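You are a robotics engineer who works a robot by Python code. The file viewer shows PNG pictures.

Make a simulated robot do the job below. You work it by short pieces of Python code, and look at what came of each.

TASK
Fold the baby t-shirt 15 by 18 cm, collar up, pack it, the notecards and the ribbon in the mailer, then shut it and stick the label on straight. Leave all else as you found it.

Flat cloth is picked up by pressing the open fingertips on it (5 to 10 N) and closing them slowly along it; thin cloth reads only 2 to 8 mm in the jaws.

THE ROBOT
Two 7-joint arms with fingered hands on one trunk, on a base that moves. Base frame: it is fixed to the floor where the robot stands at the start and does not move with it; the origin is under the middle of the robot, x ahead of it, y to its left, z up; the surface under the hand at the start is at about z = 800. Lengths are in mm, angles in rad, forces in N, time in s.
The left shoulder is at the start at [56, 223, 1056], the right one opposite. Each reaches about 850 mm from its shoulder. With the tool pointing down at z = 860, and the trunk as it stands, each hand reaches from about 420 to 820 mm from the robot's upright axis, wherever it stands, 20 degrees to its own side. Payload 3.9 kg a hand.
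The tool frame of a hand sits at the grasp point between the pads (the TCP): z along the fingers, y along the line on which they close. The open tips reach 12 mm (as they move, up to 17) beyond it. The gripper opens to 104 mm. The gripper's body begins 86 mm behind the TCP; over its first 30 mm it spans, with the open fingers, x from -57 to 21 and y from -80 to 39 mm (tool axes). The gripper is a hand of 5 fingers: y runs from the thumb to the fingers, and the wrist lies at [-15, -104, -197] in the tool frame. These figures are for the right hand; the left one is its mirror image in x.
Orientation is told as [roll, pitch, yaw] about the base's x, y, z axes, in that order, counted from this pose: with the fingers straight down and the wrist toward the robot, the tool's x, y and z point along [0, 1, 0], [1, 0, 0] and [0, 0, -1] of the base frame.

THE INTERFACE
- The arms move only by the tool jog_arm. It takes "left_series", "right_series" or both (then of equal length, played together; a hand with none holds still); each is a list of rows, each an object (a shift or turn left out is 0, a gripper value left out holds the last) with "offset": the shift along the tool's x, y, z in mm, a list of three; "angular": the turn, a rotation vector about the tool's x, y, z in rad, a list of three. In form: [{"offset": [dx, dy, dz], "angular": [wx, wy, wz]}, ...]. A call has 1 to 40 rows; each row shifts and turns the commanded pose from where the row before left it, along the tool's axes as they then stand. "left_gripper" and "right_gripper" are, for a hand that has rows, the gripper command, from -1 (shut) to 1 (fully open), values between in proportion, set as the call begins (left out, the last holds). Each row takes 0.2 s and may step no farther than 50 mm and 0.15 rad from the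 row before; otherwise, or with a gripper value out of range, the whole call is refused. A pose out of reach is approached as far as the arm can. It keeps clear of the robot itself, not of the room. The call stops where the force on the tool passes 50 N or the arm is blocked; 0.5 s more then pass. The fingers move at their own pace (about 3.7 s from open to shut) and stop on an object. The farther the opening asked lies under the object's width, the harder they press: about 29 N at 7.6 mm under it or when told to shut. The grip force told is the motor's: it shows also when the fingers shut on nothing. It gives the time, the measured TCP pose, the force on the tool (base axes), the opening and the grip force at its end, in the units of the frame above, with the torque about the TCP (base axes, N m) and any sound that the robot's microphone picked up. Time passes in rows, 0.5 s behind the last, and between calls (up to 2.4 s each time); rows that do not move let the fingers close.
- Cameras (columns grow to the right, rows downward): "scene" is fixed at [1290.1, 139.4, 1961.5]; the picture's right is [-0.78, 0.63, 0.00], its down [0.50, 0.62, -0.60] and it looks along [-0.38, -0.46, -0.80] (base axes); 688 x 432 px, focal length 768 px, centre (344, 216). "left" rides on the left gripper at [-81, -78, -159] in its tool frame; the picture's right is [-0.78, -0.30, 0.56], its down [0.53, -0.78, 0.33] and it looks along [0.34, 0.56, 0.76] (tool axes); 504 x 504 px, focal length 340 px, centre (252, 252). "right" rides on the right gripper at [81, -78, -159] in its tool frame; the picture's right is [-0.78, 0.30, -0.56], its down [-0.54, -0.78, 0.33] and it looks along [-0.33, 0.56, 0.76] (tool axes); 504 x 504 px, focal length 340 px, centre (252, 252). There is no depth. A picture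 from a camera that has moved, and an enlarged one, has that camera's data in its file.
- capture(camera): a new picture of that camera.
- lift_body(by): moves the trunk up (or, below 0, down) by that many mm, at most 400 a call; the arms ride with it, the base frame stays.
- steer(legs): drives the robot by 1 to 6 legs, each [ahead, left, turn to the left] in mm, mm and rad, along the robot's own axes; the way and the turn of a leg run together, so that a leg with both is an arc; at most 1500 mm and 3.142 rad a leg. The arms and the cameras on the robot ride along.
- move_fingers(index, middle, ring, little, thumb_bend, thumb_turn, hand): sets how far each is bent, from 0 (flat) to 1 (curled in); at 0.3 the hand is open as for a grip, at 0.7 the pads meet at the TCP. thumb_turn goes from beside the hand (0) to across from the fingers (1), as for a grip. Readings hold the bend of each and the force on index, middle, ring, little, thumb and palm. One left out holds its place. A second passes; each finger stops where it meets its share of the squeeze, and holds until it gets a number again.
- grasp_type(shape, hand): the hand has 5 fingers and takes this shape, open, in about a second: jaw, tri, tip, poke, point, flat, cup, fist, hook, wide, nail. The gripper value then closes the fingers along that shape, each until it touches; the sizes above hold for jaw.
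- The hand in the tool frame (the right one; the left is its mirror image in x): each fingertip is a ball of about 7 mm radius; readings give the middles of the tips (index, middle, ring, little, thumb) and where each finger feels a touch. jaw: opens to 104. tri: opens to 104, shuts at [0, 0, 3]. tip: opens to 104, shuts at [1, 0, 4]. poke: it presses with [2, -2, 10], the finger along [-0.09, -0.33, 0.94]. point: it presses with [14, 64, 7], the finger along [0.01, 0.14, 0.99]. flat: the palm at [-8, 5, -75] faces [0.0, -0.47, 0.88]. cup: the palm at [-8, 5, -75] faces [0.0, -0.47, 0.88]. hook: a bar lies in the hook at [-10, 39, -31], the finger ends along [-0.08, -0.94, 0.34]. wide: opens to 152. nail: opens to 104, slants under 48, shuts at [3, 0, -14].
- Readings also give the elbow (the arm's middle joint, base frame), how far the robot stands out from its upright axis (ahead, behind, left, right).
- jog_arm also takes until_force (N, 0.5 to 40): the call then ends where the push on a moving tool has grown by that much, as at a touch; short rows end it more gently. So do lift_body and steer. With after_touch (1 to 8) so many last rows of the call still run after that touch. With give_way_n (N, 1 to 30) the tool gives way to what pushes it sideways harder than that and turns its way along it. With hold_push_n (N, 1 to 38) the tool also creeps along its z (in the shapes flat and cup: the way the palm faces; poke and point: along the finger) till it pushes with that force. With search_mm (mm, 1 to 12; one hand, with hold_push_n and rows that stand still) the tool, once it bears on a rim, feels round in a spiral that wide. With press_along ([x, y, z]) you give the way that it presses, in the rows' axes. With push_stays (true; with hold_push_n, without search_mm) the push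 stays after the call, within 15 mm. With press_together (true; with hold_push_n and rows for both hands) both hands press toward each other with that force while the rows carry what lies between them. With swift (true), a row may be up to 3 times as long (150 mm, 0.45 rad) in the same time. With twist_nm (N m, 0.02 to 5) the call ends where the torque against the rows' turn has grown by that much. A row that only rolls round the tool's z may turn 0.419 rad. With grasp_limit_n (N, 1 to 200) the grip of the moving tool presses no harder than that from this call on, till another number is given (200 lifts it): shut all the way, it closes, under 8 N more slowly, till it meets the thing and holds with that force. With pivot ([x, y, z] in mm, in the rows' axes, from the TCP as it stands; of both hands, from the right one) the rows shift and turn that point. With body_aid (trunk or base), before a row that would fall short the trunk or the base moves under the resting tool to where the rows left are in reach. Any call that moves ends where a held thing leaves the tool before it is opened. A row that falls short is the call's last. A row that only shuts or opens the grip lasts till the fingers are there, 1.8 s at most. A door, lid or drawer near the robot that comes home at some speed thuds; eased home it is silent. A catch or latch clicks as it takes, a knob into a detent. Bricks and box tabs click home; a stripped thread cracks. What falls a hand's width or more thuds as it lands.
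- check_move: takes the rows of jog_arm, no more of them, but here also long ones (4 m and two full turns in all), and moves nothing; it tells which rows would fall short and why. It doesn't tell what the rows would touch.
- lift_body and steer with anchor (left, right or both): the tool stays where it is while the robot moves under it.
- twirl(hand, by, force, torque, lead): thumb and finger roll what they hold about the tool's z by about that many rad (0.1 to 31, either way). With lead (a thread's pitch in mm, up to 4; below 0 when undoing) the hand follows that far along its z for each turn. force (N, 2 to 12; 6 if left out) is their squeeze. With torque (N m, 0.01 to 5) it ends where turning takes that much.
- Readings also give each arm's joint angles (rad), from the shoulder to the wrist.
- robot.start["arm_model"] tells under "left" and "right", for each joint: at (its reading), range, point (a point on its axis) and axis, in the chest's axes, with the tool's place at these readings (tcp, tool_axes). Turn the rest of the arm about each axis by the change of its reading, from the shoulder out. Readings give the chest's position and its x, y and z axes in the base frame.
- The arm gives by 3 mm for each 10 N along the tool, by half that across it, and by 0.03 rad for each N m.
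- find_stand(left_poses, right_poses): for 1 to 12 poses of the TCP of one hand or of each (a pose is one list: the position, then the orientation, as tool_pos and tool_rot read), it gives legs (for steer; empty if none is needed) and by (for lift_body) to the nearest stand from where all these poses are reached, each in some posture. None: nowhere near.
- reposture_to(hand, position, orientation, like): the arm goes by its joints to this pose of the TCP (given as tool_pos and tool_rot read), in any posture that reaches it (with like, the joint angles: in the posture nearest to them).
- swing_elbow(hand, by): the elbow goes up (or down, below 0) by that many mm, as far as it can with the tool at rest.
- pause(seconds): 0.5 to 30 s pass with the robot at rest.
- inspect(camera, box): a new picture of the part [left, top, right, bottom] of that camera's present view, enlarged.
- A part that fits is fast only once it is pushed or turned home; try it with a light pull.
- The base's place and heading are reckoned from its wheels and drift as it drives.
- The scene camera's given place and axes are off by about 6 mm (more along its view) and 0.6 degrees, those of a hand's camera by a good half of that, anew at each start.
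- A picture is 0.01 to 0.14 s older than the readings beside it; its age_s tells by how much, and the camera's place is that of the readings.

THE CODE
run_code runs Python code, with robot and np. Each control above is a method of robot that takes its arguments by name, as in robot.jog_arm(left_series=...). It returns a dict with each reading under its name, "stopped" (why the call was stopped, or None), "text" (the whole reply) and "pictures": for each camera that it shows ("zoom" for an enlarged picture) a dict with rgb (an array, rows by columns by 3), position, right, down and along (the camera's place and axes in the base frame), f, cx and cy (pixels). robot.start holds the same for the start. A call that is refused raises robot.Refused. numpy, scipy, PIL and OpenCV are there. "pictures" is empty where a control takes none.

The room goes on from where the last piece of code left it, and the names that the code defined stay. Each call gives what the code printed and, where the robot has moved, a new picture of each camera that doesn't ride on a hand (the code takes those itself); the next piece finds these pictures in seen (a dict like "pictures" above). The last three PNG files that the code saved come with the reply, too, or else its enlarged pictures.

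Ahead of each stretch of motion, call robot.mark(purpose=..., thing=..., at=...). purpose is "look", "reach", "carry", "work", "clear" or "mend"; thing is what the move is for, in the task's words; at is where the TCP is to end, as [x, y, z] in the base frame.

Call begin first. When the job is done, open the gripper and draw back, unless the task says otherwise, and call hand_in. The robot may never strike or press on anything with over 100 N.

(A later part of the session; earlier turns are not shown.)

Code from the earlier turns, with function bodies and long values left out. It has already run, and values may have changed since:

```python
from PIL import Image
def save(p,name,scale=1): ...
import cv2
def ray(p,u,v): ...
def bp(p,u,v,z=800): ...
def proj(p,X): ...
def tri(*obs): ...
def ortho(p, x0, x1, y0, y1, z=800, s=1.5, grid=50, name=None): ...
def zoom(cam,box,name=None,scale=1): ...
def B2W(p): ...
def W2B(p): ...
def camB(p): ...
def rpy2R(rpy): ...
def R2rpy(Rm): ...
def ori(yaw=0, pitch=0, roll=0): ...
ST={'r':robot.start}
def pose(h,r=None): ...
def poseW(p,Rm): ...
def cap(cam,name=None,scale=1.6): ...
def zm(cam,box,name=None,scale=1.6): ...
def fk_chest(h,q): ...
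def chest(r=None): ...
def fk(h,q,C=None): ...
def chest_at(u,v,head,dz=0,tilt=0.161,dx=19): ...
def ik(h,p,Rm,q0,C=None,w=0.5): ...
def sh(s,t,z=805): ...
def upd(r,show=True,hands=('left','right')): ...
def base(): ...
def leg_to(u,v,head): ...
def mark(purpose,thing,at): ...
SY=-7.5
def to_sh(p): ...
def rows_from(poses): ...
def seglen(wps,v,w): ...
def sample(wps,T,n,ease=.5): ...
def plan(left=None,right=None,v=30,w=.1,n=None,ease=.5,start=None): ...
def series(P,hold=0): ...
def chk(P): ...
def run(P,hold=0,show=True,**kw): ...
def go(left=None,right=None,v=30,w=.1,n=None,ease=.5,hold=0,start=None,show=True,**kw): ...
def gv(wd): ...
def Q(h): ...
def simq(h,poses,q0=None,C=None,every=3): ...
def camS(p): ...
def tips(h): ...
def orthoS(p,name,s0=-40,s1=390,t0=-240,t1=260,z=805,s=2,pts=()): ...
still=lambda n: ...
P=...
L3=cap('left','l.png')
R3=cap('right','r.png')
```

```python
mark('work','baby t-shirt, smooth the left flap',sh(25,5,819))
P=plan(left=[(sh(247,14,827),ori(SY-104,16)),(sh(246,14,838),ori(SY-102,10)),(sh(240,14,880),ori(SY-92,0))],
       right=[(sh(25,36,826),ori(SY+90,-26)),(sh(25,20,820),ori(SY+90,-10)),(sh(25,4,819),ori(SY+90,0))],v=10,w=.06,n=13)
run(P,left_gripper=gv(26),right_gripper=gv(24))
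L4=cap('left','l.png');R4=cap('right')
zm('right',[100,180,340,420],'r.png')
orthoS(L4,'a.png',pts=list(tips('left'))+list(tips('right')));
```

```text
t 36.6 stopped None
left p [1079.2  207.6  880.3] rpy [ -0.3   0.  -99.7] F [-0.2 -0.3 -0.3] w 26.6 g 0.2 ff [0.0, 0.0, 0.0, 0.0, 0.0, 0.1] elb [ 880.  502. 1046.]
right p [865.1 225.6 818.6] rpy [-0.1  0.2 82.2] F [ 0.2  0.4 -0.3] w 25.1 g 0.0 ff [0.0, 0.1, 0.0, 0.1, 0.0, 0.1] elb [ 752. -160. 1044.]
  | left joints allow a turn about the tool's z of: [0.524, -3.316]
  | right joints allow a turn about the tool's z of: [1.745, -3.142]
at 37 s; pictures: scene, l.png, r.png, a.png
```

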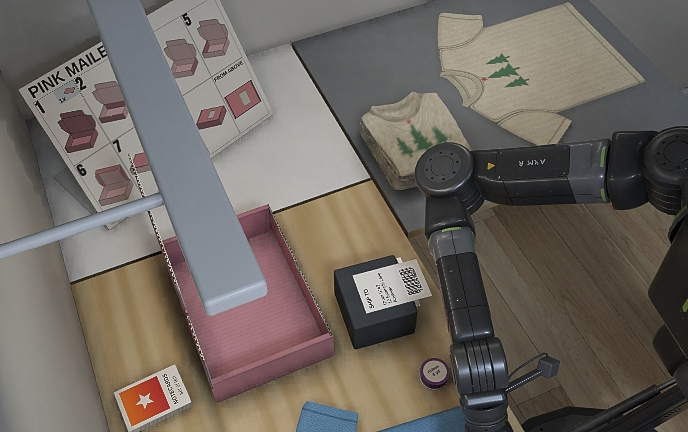

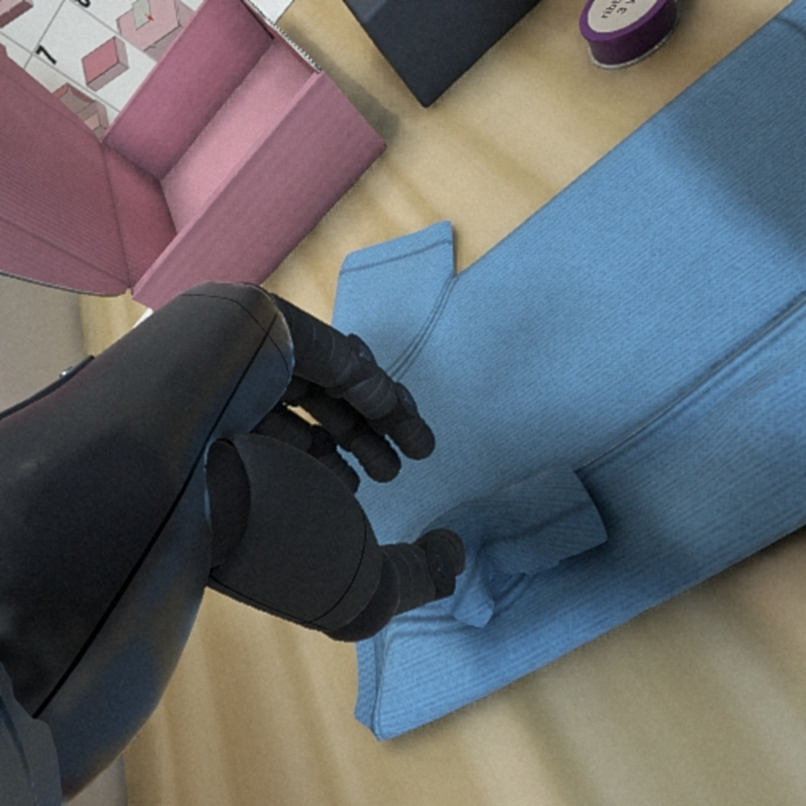

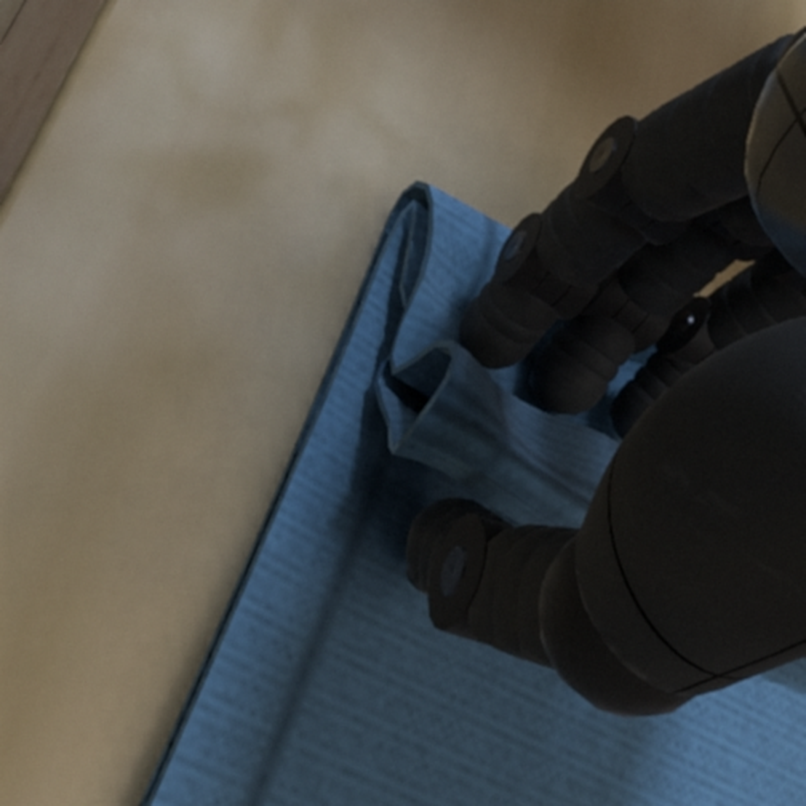

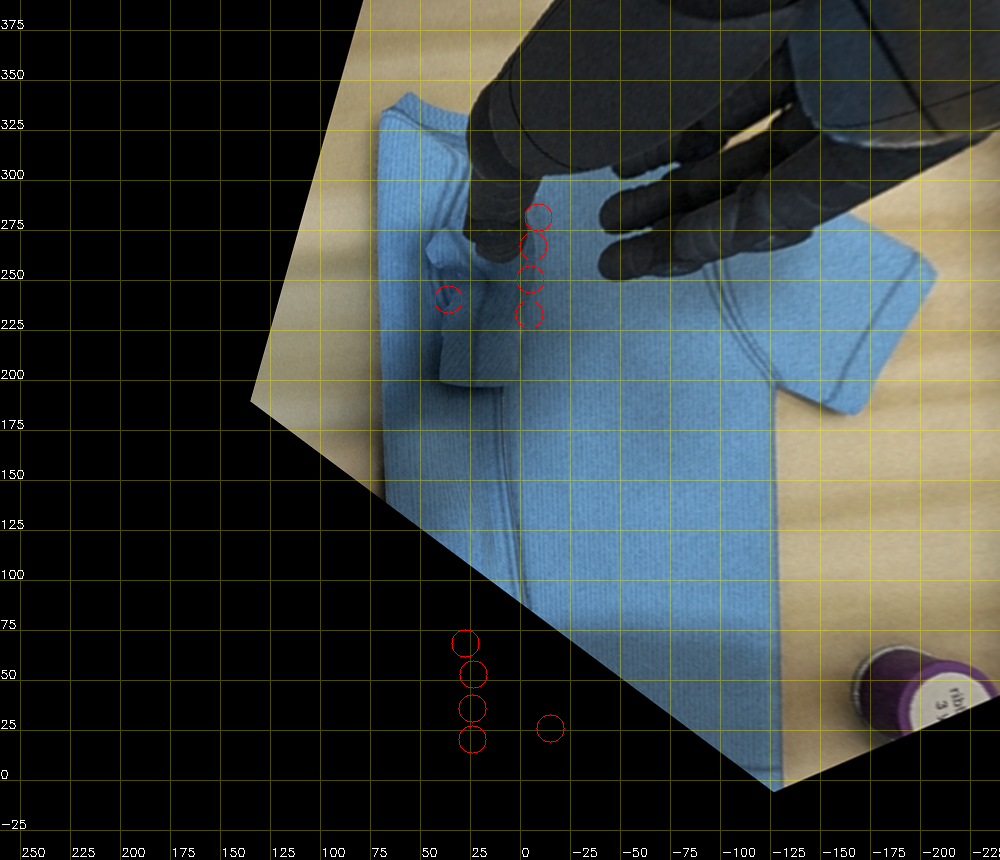

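```python
mark('reach','baby t-shirt, right sleeve and hem corner',sh(229,-183,845))
P=plan(left=[(sh(236,20,888),ori(SY-92)),(sh(170,20,895),ori(SY-90)),(sh(60,-60,880),ori(SY-90)),(sh(25,-120,845),ori(SY-90,1.5))],
       right=[(sh(25,-4,850),ori(SY+90)),(sh(70,-120,895),ori(SY+82)),(sh(190,-180,885),ori(SY+72)),(sh(229,-183,845),ori(SY+66,-2))],v=28)
chk(P); simq('left',P['left'],every=4); simq('right',P['right'],every=4)
```

```text
check: every row is in reach
left fingertips at the last pose, as now bent (base frame): [[832.0, -138.0, 839.0], [848.0, -144.0, 839.0], [863.0, -152.0, 844.0], [876.0, -158.0, 856.0], [853.0, -102.0, 842.0]]
right fingertips at the last pose, as now bent (base frame): [[1020.0, -241.0, 841.0], [1032.0, -253.0, 841.0], [1043.0, -265.0, 845.0], [1056.0, -274.0, 858.0], [996.0, -272.0, 841.0]]
left 0 [1079.  208.  880.] [ 1.22  0.23 -1.02  1.01  1.54 -1.36 -1.01] 0.0 0.0 elb [ 882.  501. 1046.] wr [1113.  308. 1077.]
left 4 [1054.  219.  893.] [ 1.19  0.32 -1.02  1.22  1.53 -1.35 -0.87] 0.0 0.0 elb [ 875.  532. 1038.] wr [1085.  320. 1090.]
left 8 [961. 204. 892.] [ 1.08  0.43 -1.06  1.66  1.42 -1.3  -0.54] 0.0 0.0 elb [ 855.  567. 1014.] wr [ 989.  306. 1089.]
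left 12 [866. 130. 866.] [ 1.01  0.27 -1.19  1.82  1.17 -1.25 -0.23] 0.0 0.0 elb [849. 518. 985.] wr [ 895.  229. 1064.]
left 14 [848. 102. 845.] [ 0.99  0.19 -1.24  1.77  1.09 -1.23 -0.19] 0.0 0.0 elb [844. 491. 974.] wr [ 876.  198. 1045.]
right 0 [865. 226. 819.] [ 1.18  0.6  -1.54  1.96  1.3  -0.88 -0.24] 0.0 0.0 elb [ 753. -159. 1044.] wr [ 866.  121. 1016.]
right 4 [871. 169. 879.] [ 1.28  0.78 -1.46  2.07  1.46 -0.95 -0.28] 0.0 0.0 elb [ 724. -204. 1081.] wr [ 865.   64. 1076.]
right 8 [934.  56. 893.] [ 1.29  0.96 -1.37  1.86  1.7  -0.99 -0.58] 0.0 0.0 elb [ 680. -241. 1100.] wr [ 913.  -48. 1090.]
right 12 [1026.   15.  869.] [ 1.27  0.83 -1.35  1.47  1.76 -0.97 -0.71] 0.0 0.0 elb [ 713. -215. 1087.] wr [ 987.  -87. 1065.]
right 14 [1042.   13.  845.] [ 1.23  0.79 -1.35  1.39  1.75 -0.91 -0.73] 0.0 0.0 elb [ 719. -206. 1075.] wr [ 997.  -90. 1038.]
at 37 s; pictures: scene
```

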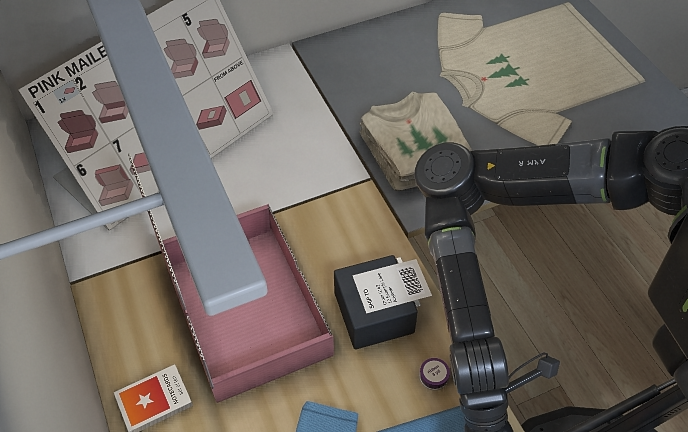

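```python
run(P,left_gripper=gv(17),right_gripper=gv(19))
L5=cap('left','l.png');R5=cap('right','r.png')
a=orthoS(L5,None,pts=list(tips('left'))+list(tips('right')),t1=130,s=2)
b=orthoS(R5,None,pts=list(tips('left'))+list(tips('right')),t1=130,s=2)
Image.fromarray(np.hstack([a,b])).save('a.png')
```

```text
t 37.4 stopped stopped in row 3 (right hand): the held thing left the tool; the commanded pose is now the measured one
left p [1068.7  215.   890.2] rpy [  0.2   0.  -99.1] F [-0.1 -0.1 -0.2] w 16.6 g 0.0 ff [0.0, 0.0, 0.0, 0.0, 0.0, 0.0] elb [ 877.  520. 1044.]
right p [864.4 200.4 863. ] rpy [-0.  -0.1 81.1] F [-0.2 -0.1 -0.7] w 14.7 g 0.0 ff [0.0, 0.0, 0.0, 0.1, 0.1, 0.0] elb [ 743. -183. 1071.]
  | left joints allow a turn about the tool's z of: [0.698, -3.491]
  | right joints allow a turn about the tool's z of: [2.618, -3.142]
  | stopped in row 3 (right hand): the held thing left the tool; the commanded pose is now the measured one
at 37 s; pictures: scene, l.png, r.png, a.png
```

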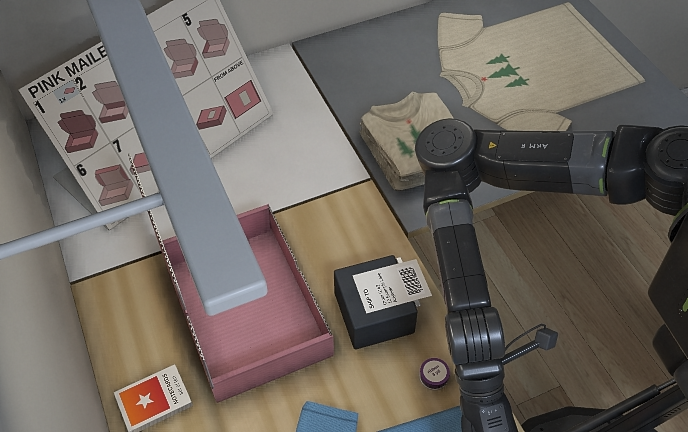

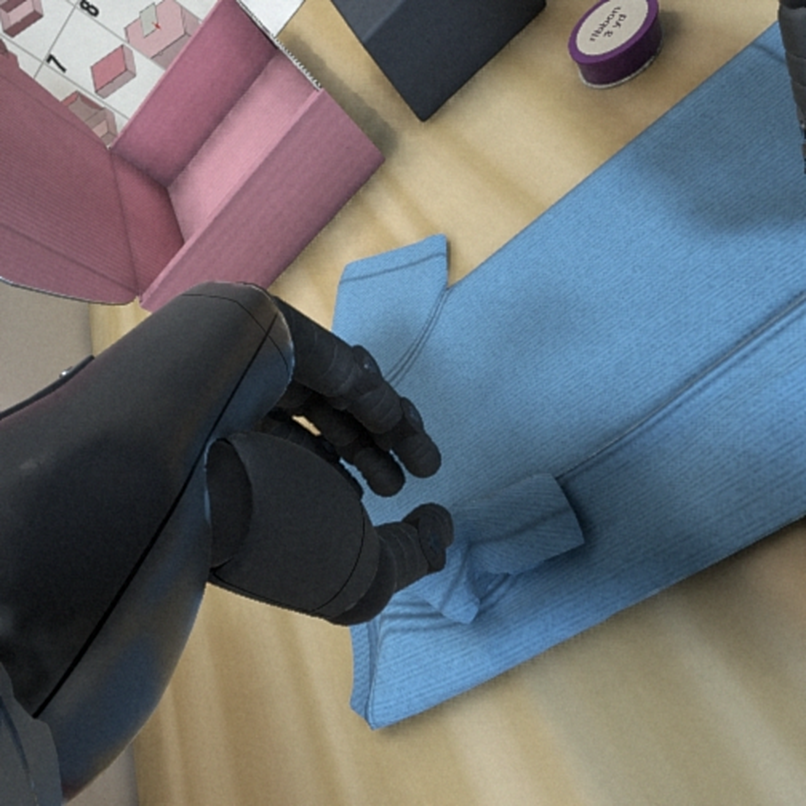

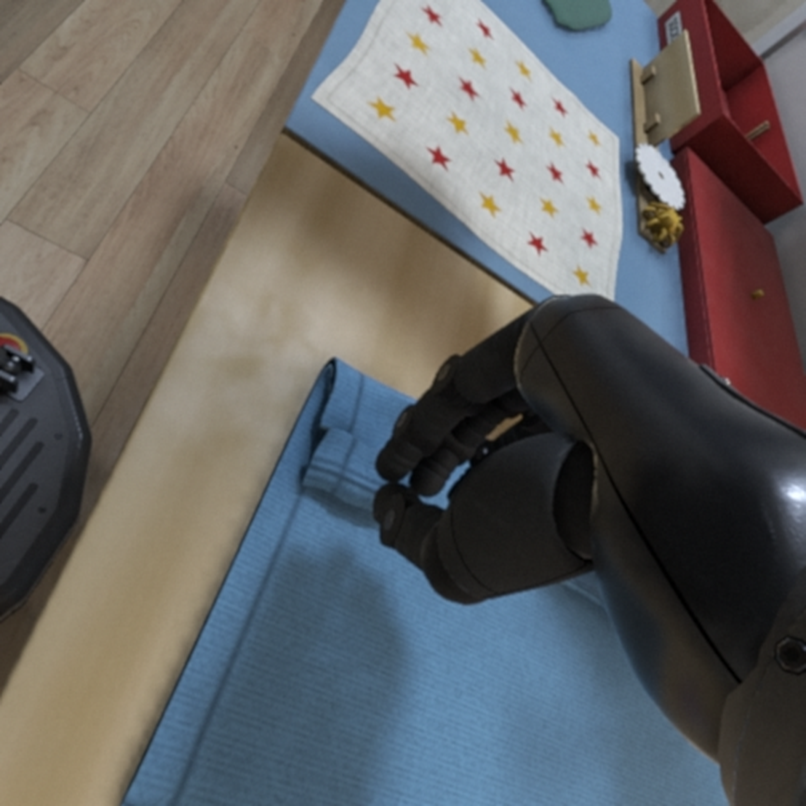

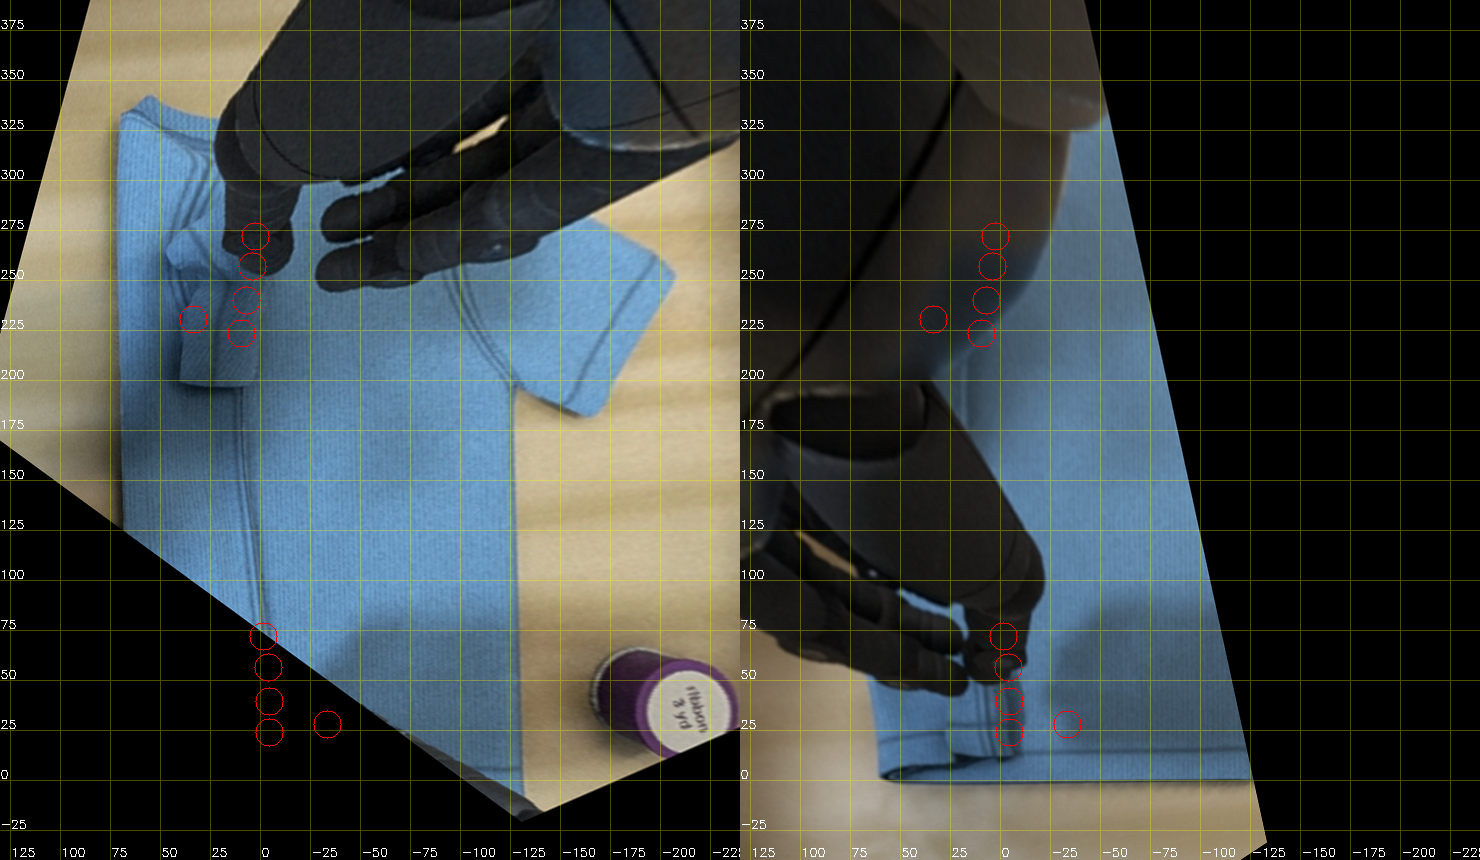

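```python
P=plan(left=[(sh(170,20,895),ori(SY-90)),(sh(60,-60,880),ori(SY-90)),(sh(25,-119,840),ori(SY-90,1.5))],
       right=[(sh(70,-120,895),ori(SY+82)),(sh(190,-180,885),ori(SY+72)),(sh(229,-183,840),ori(SY+66,-3))],v=28)
run(P,left_gripper=gv(17),right_gripper=gv(20))
L5=cap('left','l.png');R5=cap('right','r.png')
a=orthoS(L5,None,pts=list(tips('left'))+list(tips('right')),t1=130,s=2)
b=orthoS(R5,None,pts=list(tips('left'))+list(tips('right')),t1=130,s=2)
Image.fromarray(np.hstack([a,b])).save('a.png')
```

```text
t 40.5 stopped None
left p [848.4 103.4 840. ] rpy [ -0.1   1.8 -97.6] F [ 0.1 -0.1 -0.2] w 16.3 g 0.1 ff [0.0, 0.0, 0.0, 0.0, 0.1, 0.0] elb [843. 494. 975.]
right p [1042.1   12.5  839.9] rpy [ 0.1 -2.9 58.3] F [ 0.2  0.6 -0.4] w 17.9 g 0.0 ff [0.0, 0.1, 0.1, 0.0, 0.0, 0.0] elb [ 717. -208. 1074.]
  | left joints allow a turn about the tool's z of: [2.443, -1.571]
  | right joints allow a turn about the tool's z of: [3.665, -1.571]
at 41 s; pictures: scene, l.png, r.png, a.png
```

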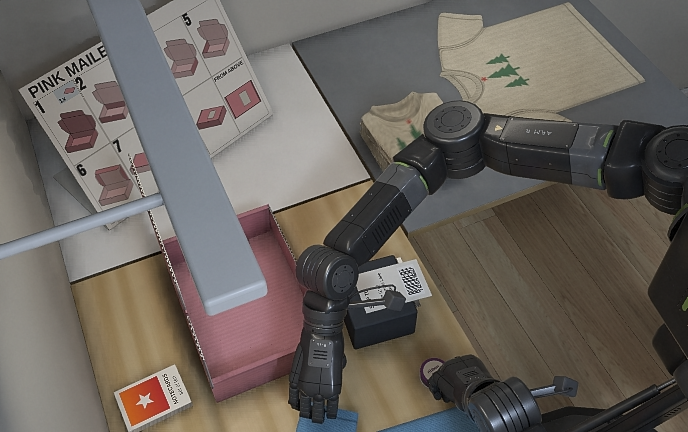

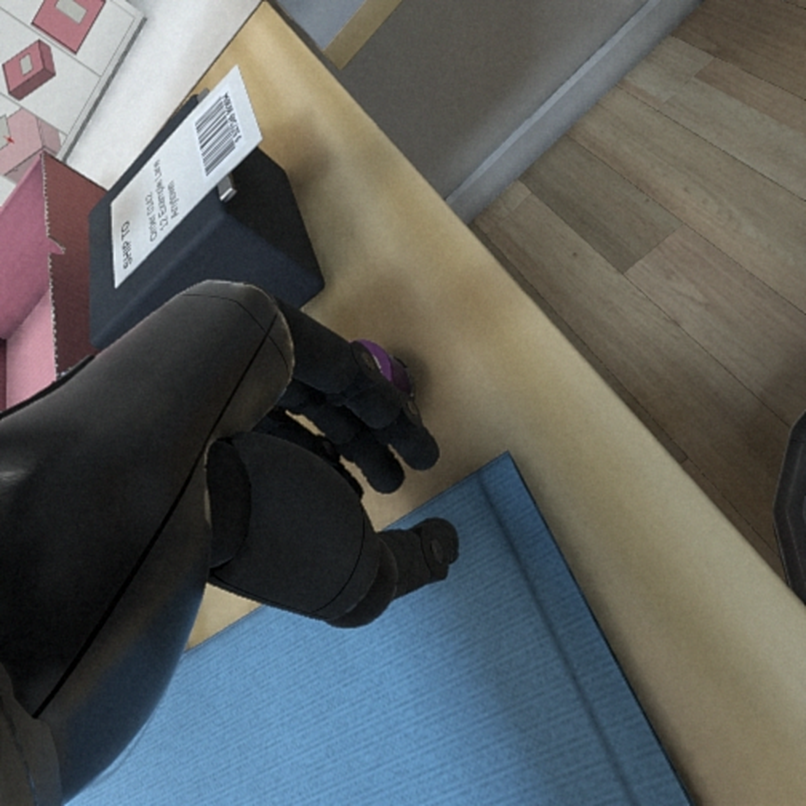

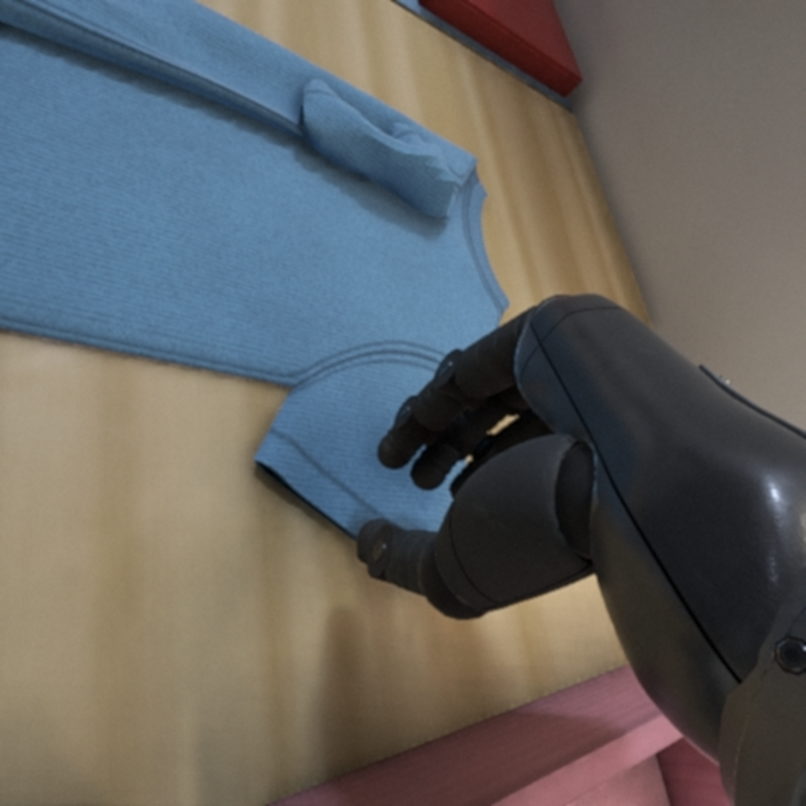

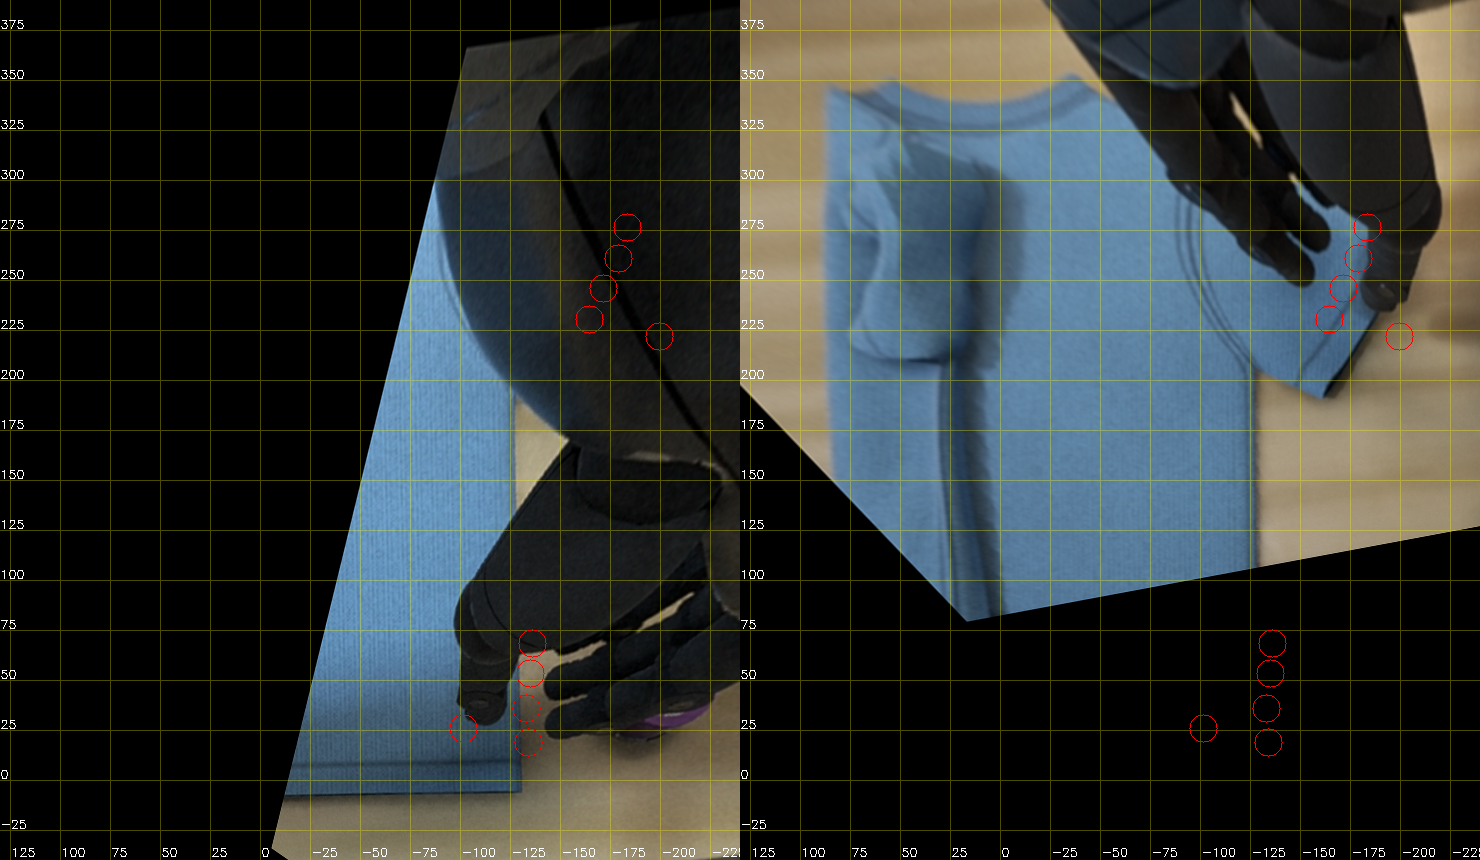

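```python
def overlay(p,pts,name,rad=7,scale=1.6,lines=()):
    im=cv2.resize(np.asarray(p['rgb']).astype(np.uint8),None,fx=scale,fy=scale,interpolation=cv2.INTER_CUBIC)
    for X in pts:
        uv=proj(p,X)*scale; d=(np.asarray(X)-p['position'])@p['along']
        if d>0: cv2.circle(im,(int(round(uv[0])),int(round(uv[1]))),max(1,int(round(rad*p['f']/d*scale))),(255,0,0),1)
    for ln in lines:
        uv=(proj(p,np.array(ln))*scale).round().astype(np.int32); cv2.polylines(im,[uv],False,(0,255,0),1)
    if name: Image.fromarray(im).save(name)
    return im
zl=zm('left',[200,240,320,360]); zr=zm('right',[190,250,310,370])
overlay(zl,tips('left'),'l.png');overlay(zr,tips('right'),'r.png');
```

```text
at 41 s; pictures: l.png, r.png
```

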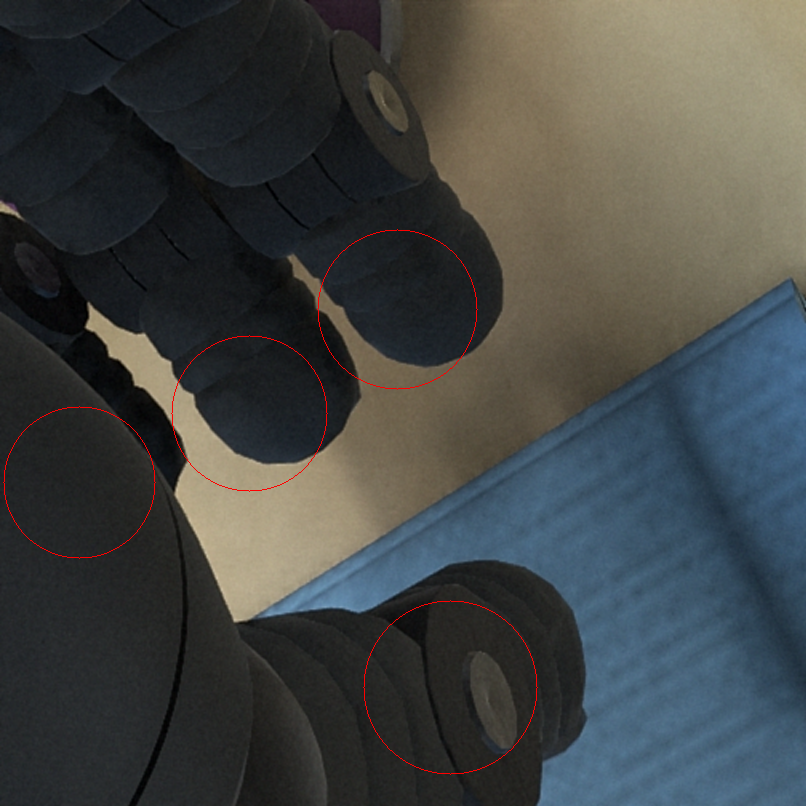

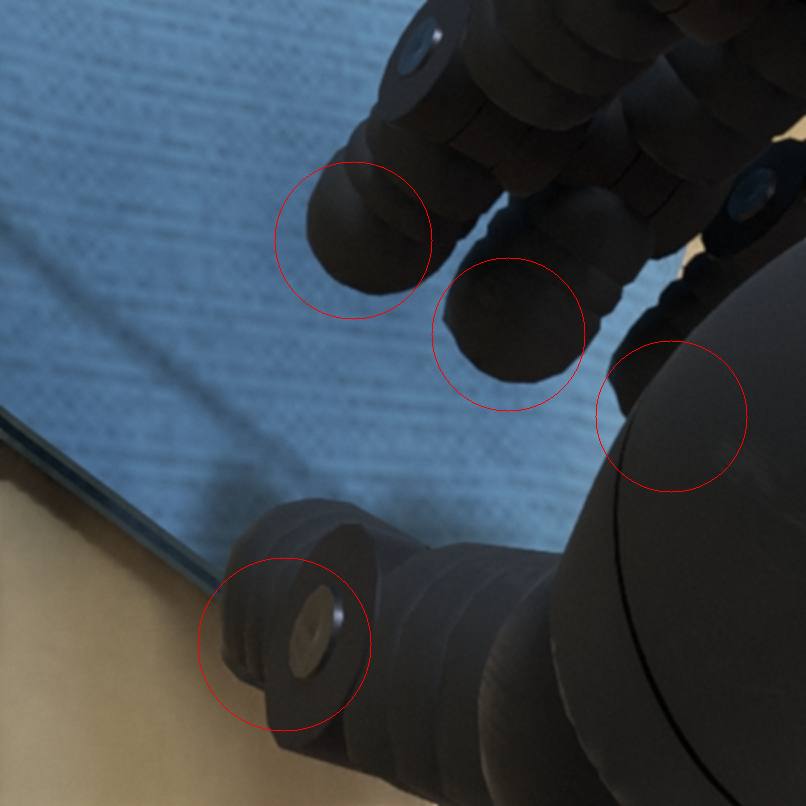

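```python
def corr(p):
    q=dict(p); q['position']=p['position']-2.4*p['right']+1.5*p['down']; return q
_cap,_zm=cap,zm
def cap(cam,name=None,scale=1.6):
    p=_cap(cam,name,scale); return p if cam=='scene' else corr(p)
def zm(cam,box,name=None,scale=1.6):
    p=_zm(cam,box,name,scale); return p if cam=='scene' else corr(p)
mark('reach','baby t-shirt, right sleeve and hem corner',sh(232,-178,813))
go(left=[(sh(22,-121,818),ori(SY-90,1.0))],right=[(sh(232,-178,818),ori(SY+66,-2))],n=4)
r=upd(robot.jog_arm(left_series=still(4),right_series=still(4),hold_push_n=7))
zm('left',[190,220,350,380],'a.png');
mark('work','baby t-shirt, pinch right sleeve and hem',sh(235,-171,813))
r=upd(robot.jog_arm(left_series=[{'offset':[0,-2.5,0]}]*3+still(3),right_series=[{'offset':[0,2.5,0]}]*3+still(3),hold_push_n=7,left_gripper=-1,right_gripper=-1))
for h in('left','right'): print(h,[ (to_sh(t).round(0),round(t[2],1)) for t in tips(h)])
zm('left',[190,220,350,380],'l.png');zm('right',[150,220,330,400],'r.png');
```

```text
t 41.9 stopped None
left p [845.1 100.8 818. ] rpy [ -0.1   0.8 -97.5] F [ 0.   0.  -0.3] w 16.3 g 0.0 ff [0.1, 0.0, 0.0, 0.0, 0.1, 0.1] elb [834. 497. 964.]
right p [1045.8   17.3  817.8] rpy [-0.3 -2.  58.8] F [-0.1  0.2 -0.7] w 17.9 g 0.1 ff [0.1, 0.0, 0.0, 0.0, 0.0, 0.1] elb [ 723. -199. 1064.]
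  | left joints allow a turn about the tool's z of: [2.269, -1.745]
  | right joints allow a turn about the tool's z of: [3.665, -1.222]
t 43.2 stopped None
left p [844.4 100.4 811.6] rpy [  0.1   0.8 -97.5] F [0.1 0.9 8.7] w 17.4 g 0.1 ff [0.9, 0.0, 0.0, 0.1, 0.0, 0.0] elb [832. 496. 961.]
right p [1046.4   16.9  813.1] rpy [-0.4 -2.1 58.7] F [-1.1 -0.2  6.7] w 19.4 g 0.1 ff [0.0, 0.0, 0.0, 0.0, 5.8, 0.0] elb [ 724. -197. 1061.]
  | left joints allow a turn about the tool's z of: [2.269, -1.745]
  | right joints allow a turn about the tool's z of: [3.665, -1.222]
t 45.2 stopped None
left p [846.5 107.3 811. ] rpy [  0.    0.6 -97.5] F [0.3 0.5 7.2] w 0.0 g 28.9 ff [0.0, 0.0, 0.0, 0.1, 0.0, 0.1] elb [831. 503. 961.]
right p [1050.9   23.6  813.5] rpy [-0.3 -2.4 58.6] F [ 0.5 -0.9  6.1] w 0.0 g 28.8 ff [0.0, 0.0, 0.0, 0.1, 0.0, 0.0] elb [ 728. -193. 1060.]
  | left joints allow a turn about the tool's z of: [2.793, -1.745]
  | right joints allow a turn about the tool's z of: [3.665, -1.222]
left [(array([  15., -115.]), np.float64(807.0)), (array([  31., -115.]), np.float64(807.9)), (array([  51., -114.]), np.float64(811.4)), (array([  64., -117.]), np.float64(823.2)), (array([  22., -112.]), np.float64(811.2))]
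right [(array([ 231., -165.]), np.float64(809.6)), (array([ 244., -171.]), np.float64(809.2)), (array([ 261., -181.]), np.float64(813.5)), (array([ 276., -187.]), np.float64(825.8)), (array([ 234., -178.]), np.float64(809.0))]
at 45 s; pictures: scene, a.png, l.png, r.png
```

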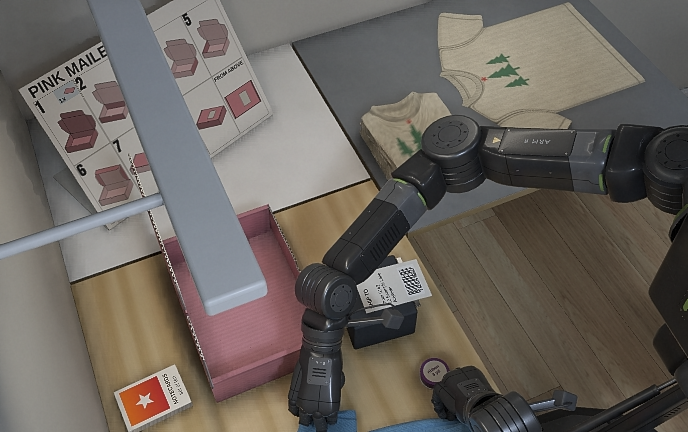

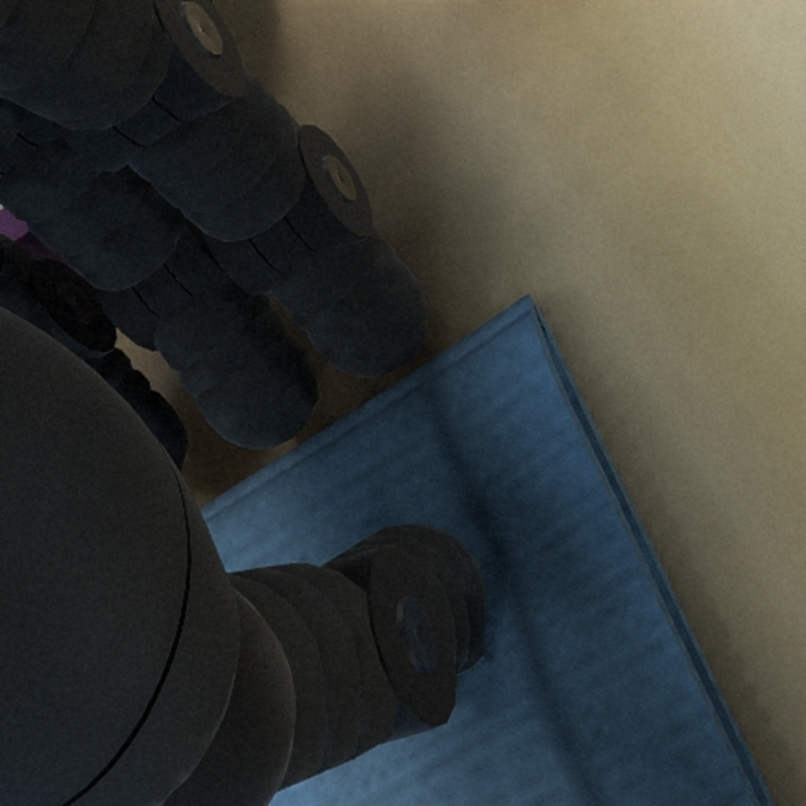

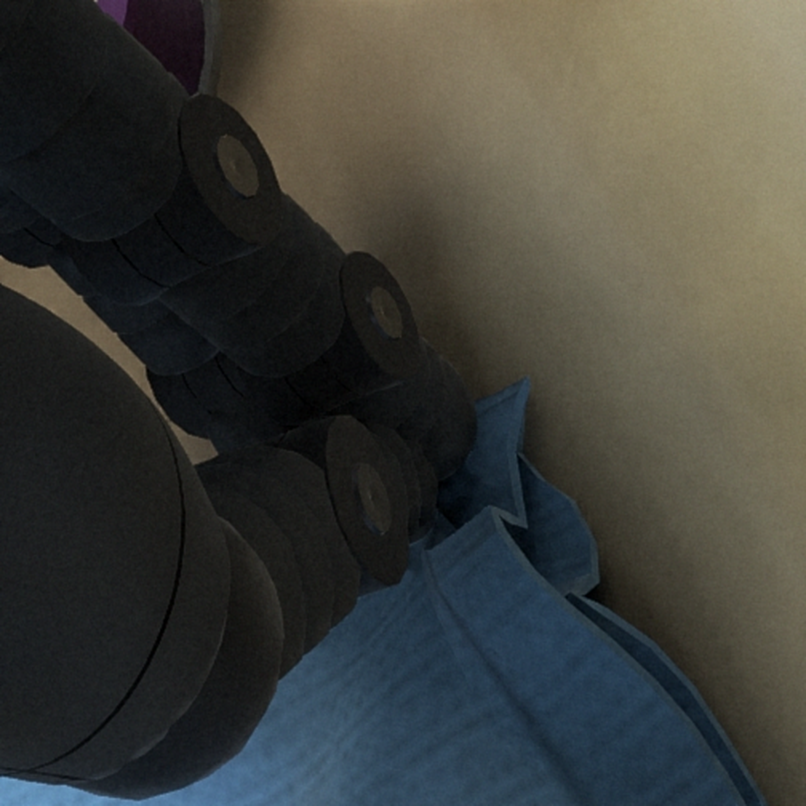

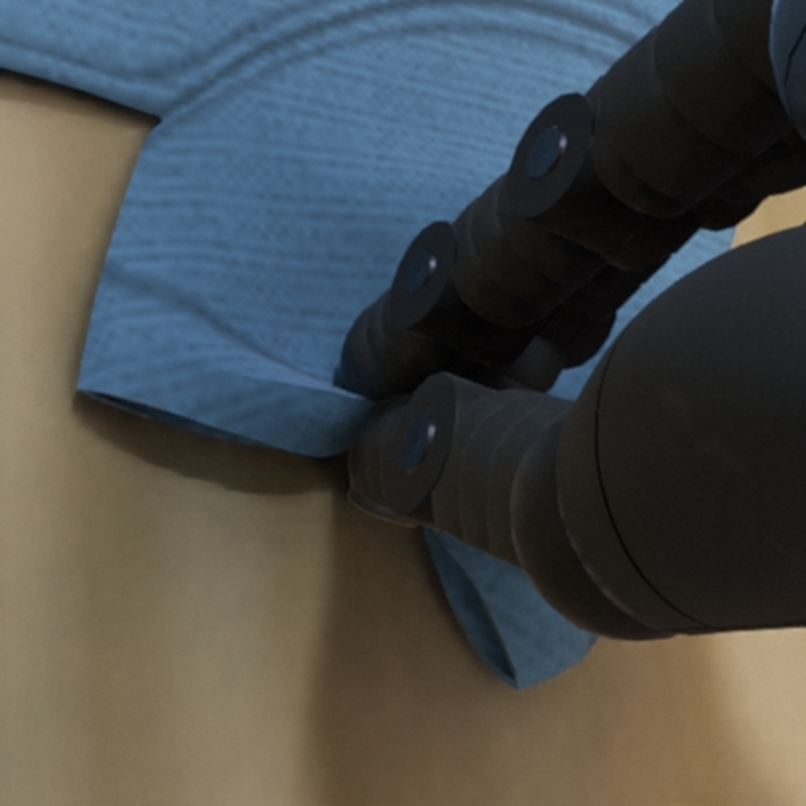

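```python
def st_off(h,dz=-3.):
    p,Rm=pose(h); return (p+np.array([0,0,dz]),Rm)
mark('work','baby t-shirt, fold right side',sh(236,-6,830))
P=plan(left=[(sh(22,-109,825),ori(SY-90,-4)),(sh(22,-90,835),ori(SY-90,-14)),(sh(22,-72,833),ori(SY-90,-22)),(sh(22,-58,822),ori(SY-90,-28))],
       right=[(sh(235,-158,845),ori(SY+72,0)),(sh(236,-105,880),ori(SY+84,5)),(sh(236,-50,868),ori(SY+96,12)),(sh(236,-6,830),ori(SY+106,20))],v=14,w=.06,start={h:st_off(h) for h in('left','right')})
simq('left',P['left'],every=30); simq('right',P['right'],every=30)
c=robot.check_move(**series(P)); print(c['text'].split('\n')[0])
if 'every row' in c['text']:
    run(P)
    L6=cap('left','l.png');R6=cap('right','r.png')
    a=orthoS(L6,None,pts=list(tips('left'))+list(tips('right')),t1=130,t0=-170,s=2,z=807)
    b=orthoS(R6,None,pts=list(tips('left'))+list(tips('right')),t1=130,t0=-170,s=2,z=807)
    Image.fromarray(np.hstack([a,b])).save('a.png')
```

```text
left 0 [846. 107. 808.] [ 0.92  0.22 -1.28  1.74  1.06 -1.15 -0.24] 0.0 0.0 elb [831. 503. 959.] wr [ 875.  207. 1006.]
left 16 [853. 164. 822.] [ 0.64  0.56 -1.05  1.86  1.52 -0.76 -0.84] 0.0 0.0 elb [760. 617. 928.] wr [892. 345. 947.]
right 0 [1051.   24.  810.] [ 1.19  0.72 -1.36  1.3   1.75 -0.86 -0.79] 0.0 0.0 elb [ 728. -191. 1058.] wr [1004.  -80. 1003.]
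right 16 [1072.  187.  830.] [ 1.41  0.05 -1.54  0.79  1.68 -1.31 -1.15] 0.0 0.0 elb [ 837.    1. 1094.] wr [1092.  159. 1051.]
every row is in reach
t 49.3 stopped None
left p [852.8 166.1 821.4] rpy [ -0.1 -28.1 -97.2] F [-0.1  0.1  0.2] w 0.0 g 3.0 ff [0.1, 0.1, 0.0, 0.0, 0.0, 0.0] elb [759. 621. 930.]
right p [1071.6  188.4  827.5] rpy [ 0.  20.3 98.3] F [ 0.4 -0.5  0.5] w 0.0 g 28.8 ff [0.1, 0.0, 0.0, 0.0, 0.0, 0.0] elb [ 836.   -2. 1091.]
  | left joints allow a turn about the tool's z of: [3.142, -1.92]
  | right joints allow a turn about the tool's z of: [2.967, -0.349]
at 49 s; pictures: scene, l.png, r.png, a.png
```

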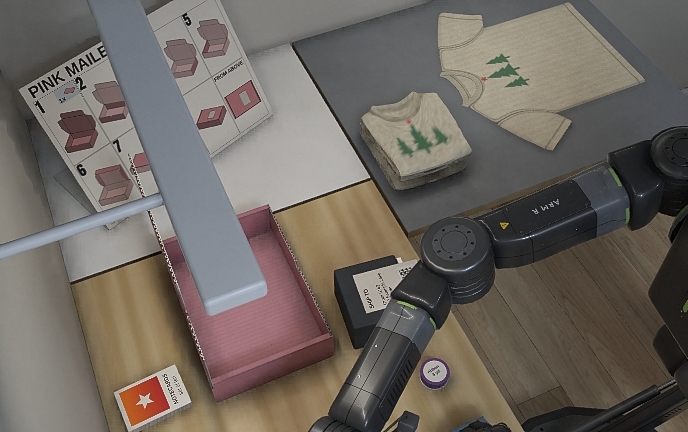

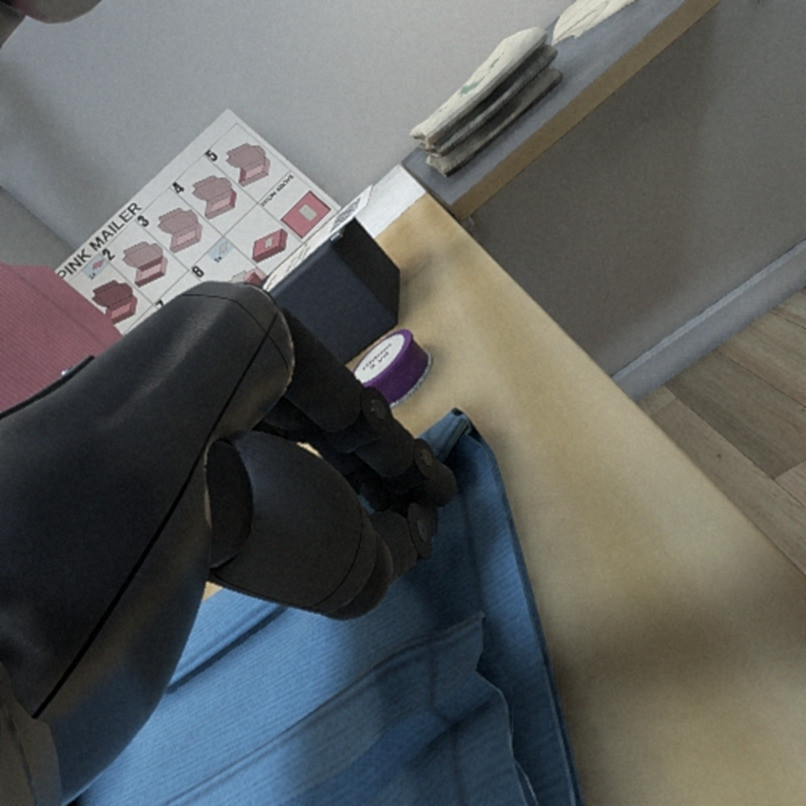

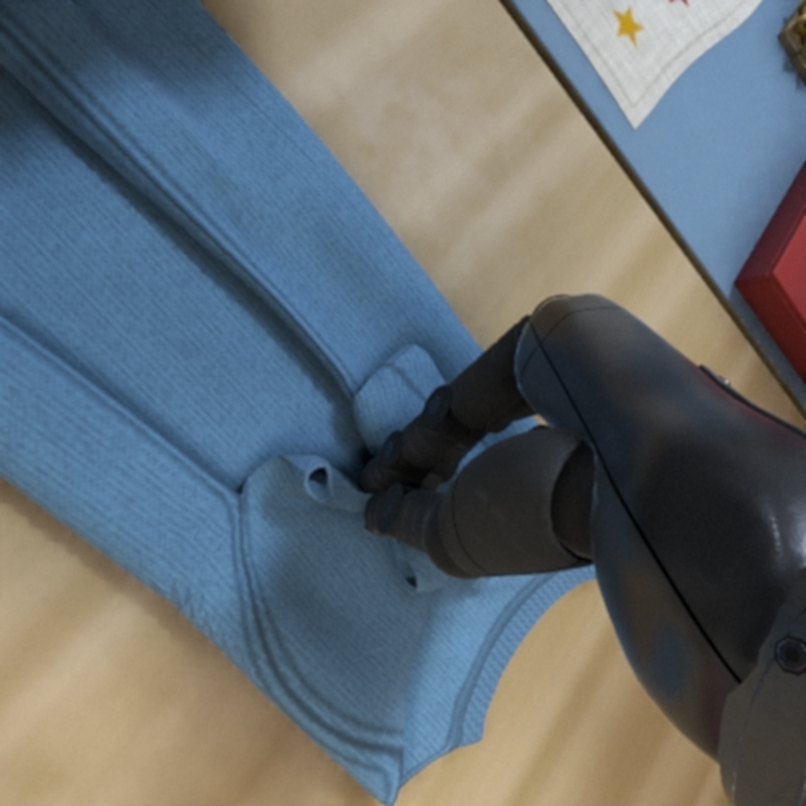

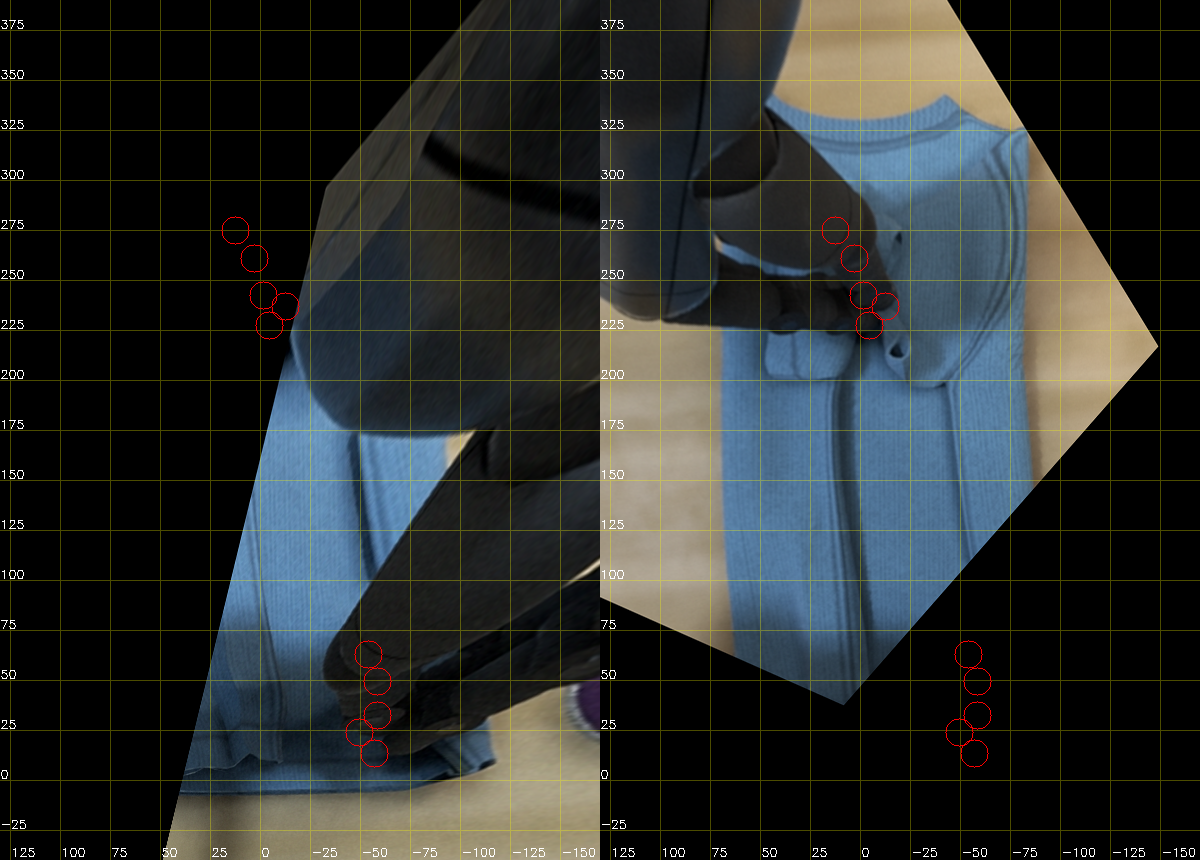

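```python
zl=zm('left',[200,220,360,380],'l.png')
print(ST['r']['left_fingertips'],ST['r']['left_bend'])
S6=zm('scene',[400,360,540,432],'a.png',1.6)
```

```text
[[-7.8, 0.2, 2.9], [11.0, 1.9, 3.3], [27.8, 3.9, 0.1], [41.5, 5.0, -12.1], [2.4, -6.6, 0.3]] [0.71, 0.71, 0.71, 0.71, 0.66, 1.0]
at 49 s; pictures: l.png, a.png
```

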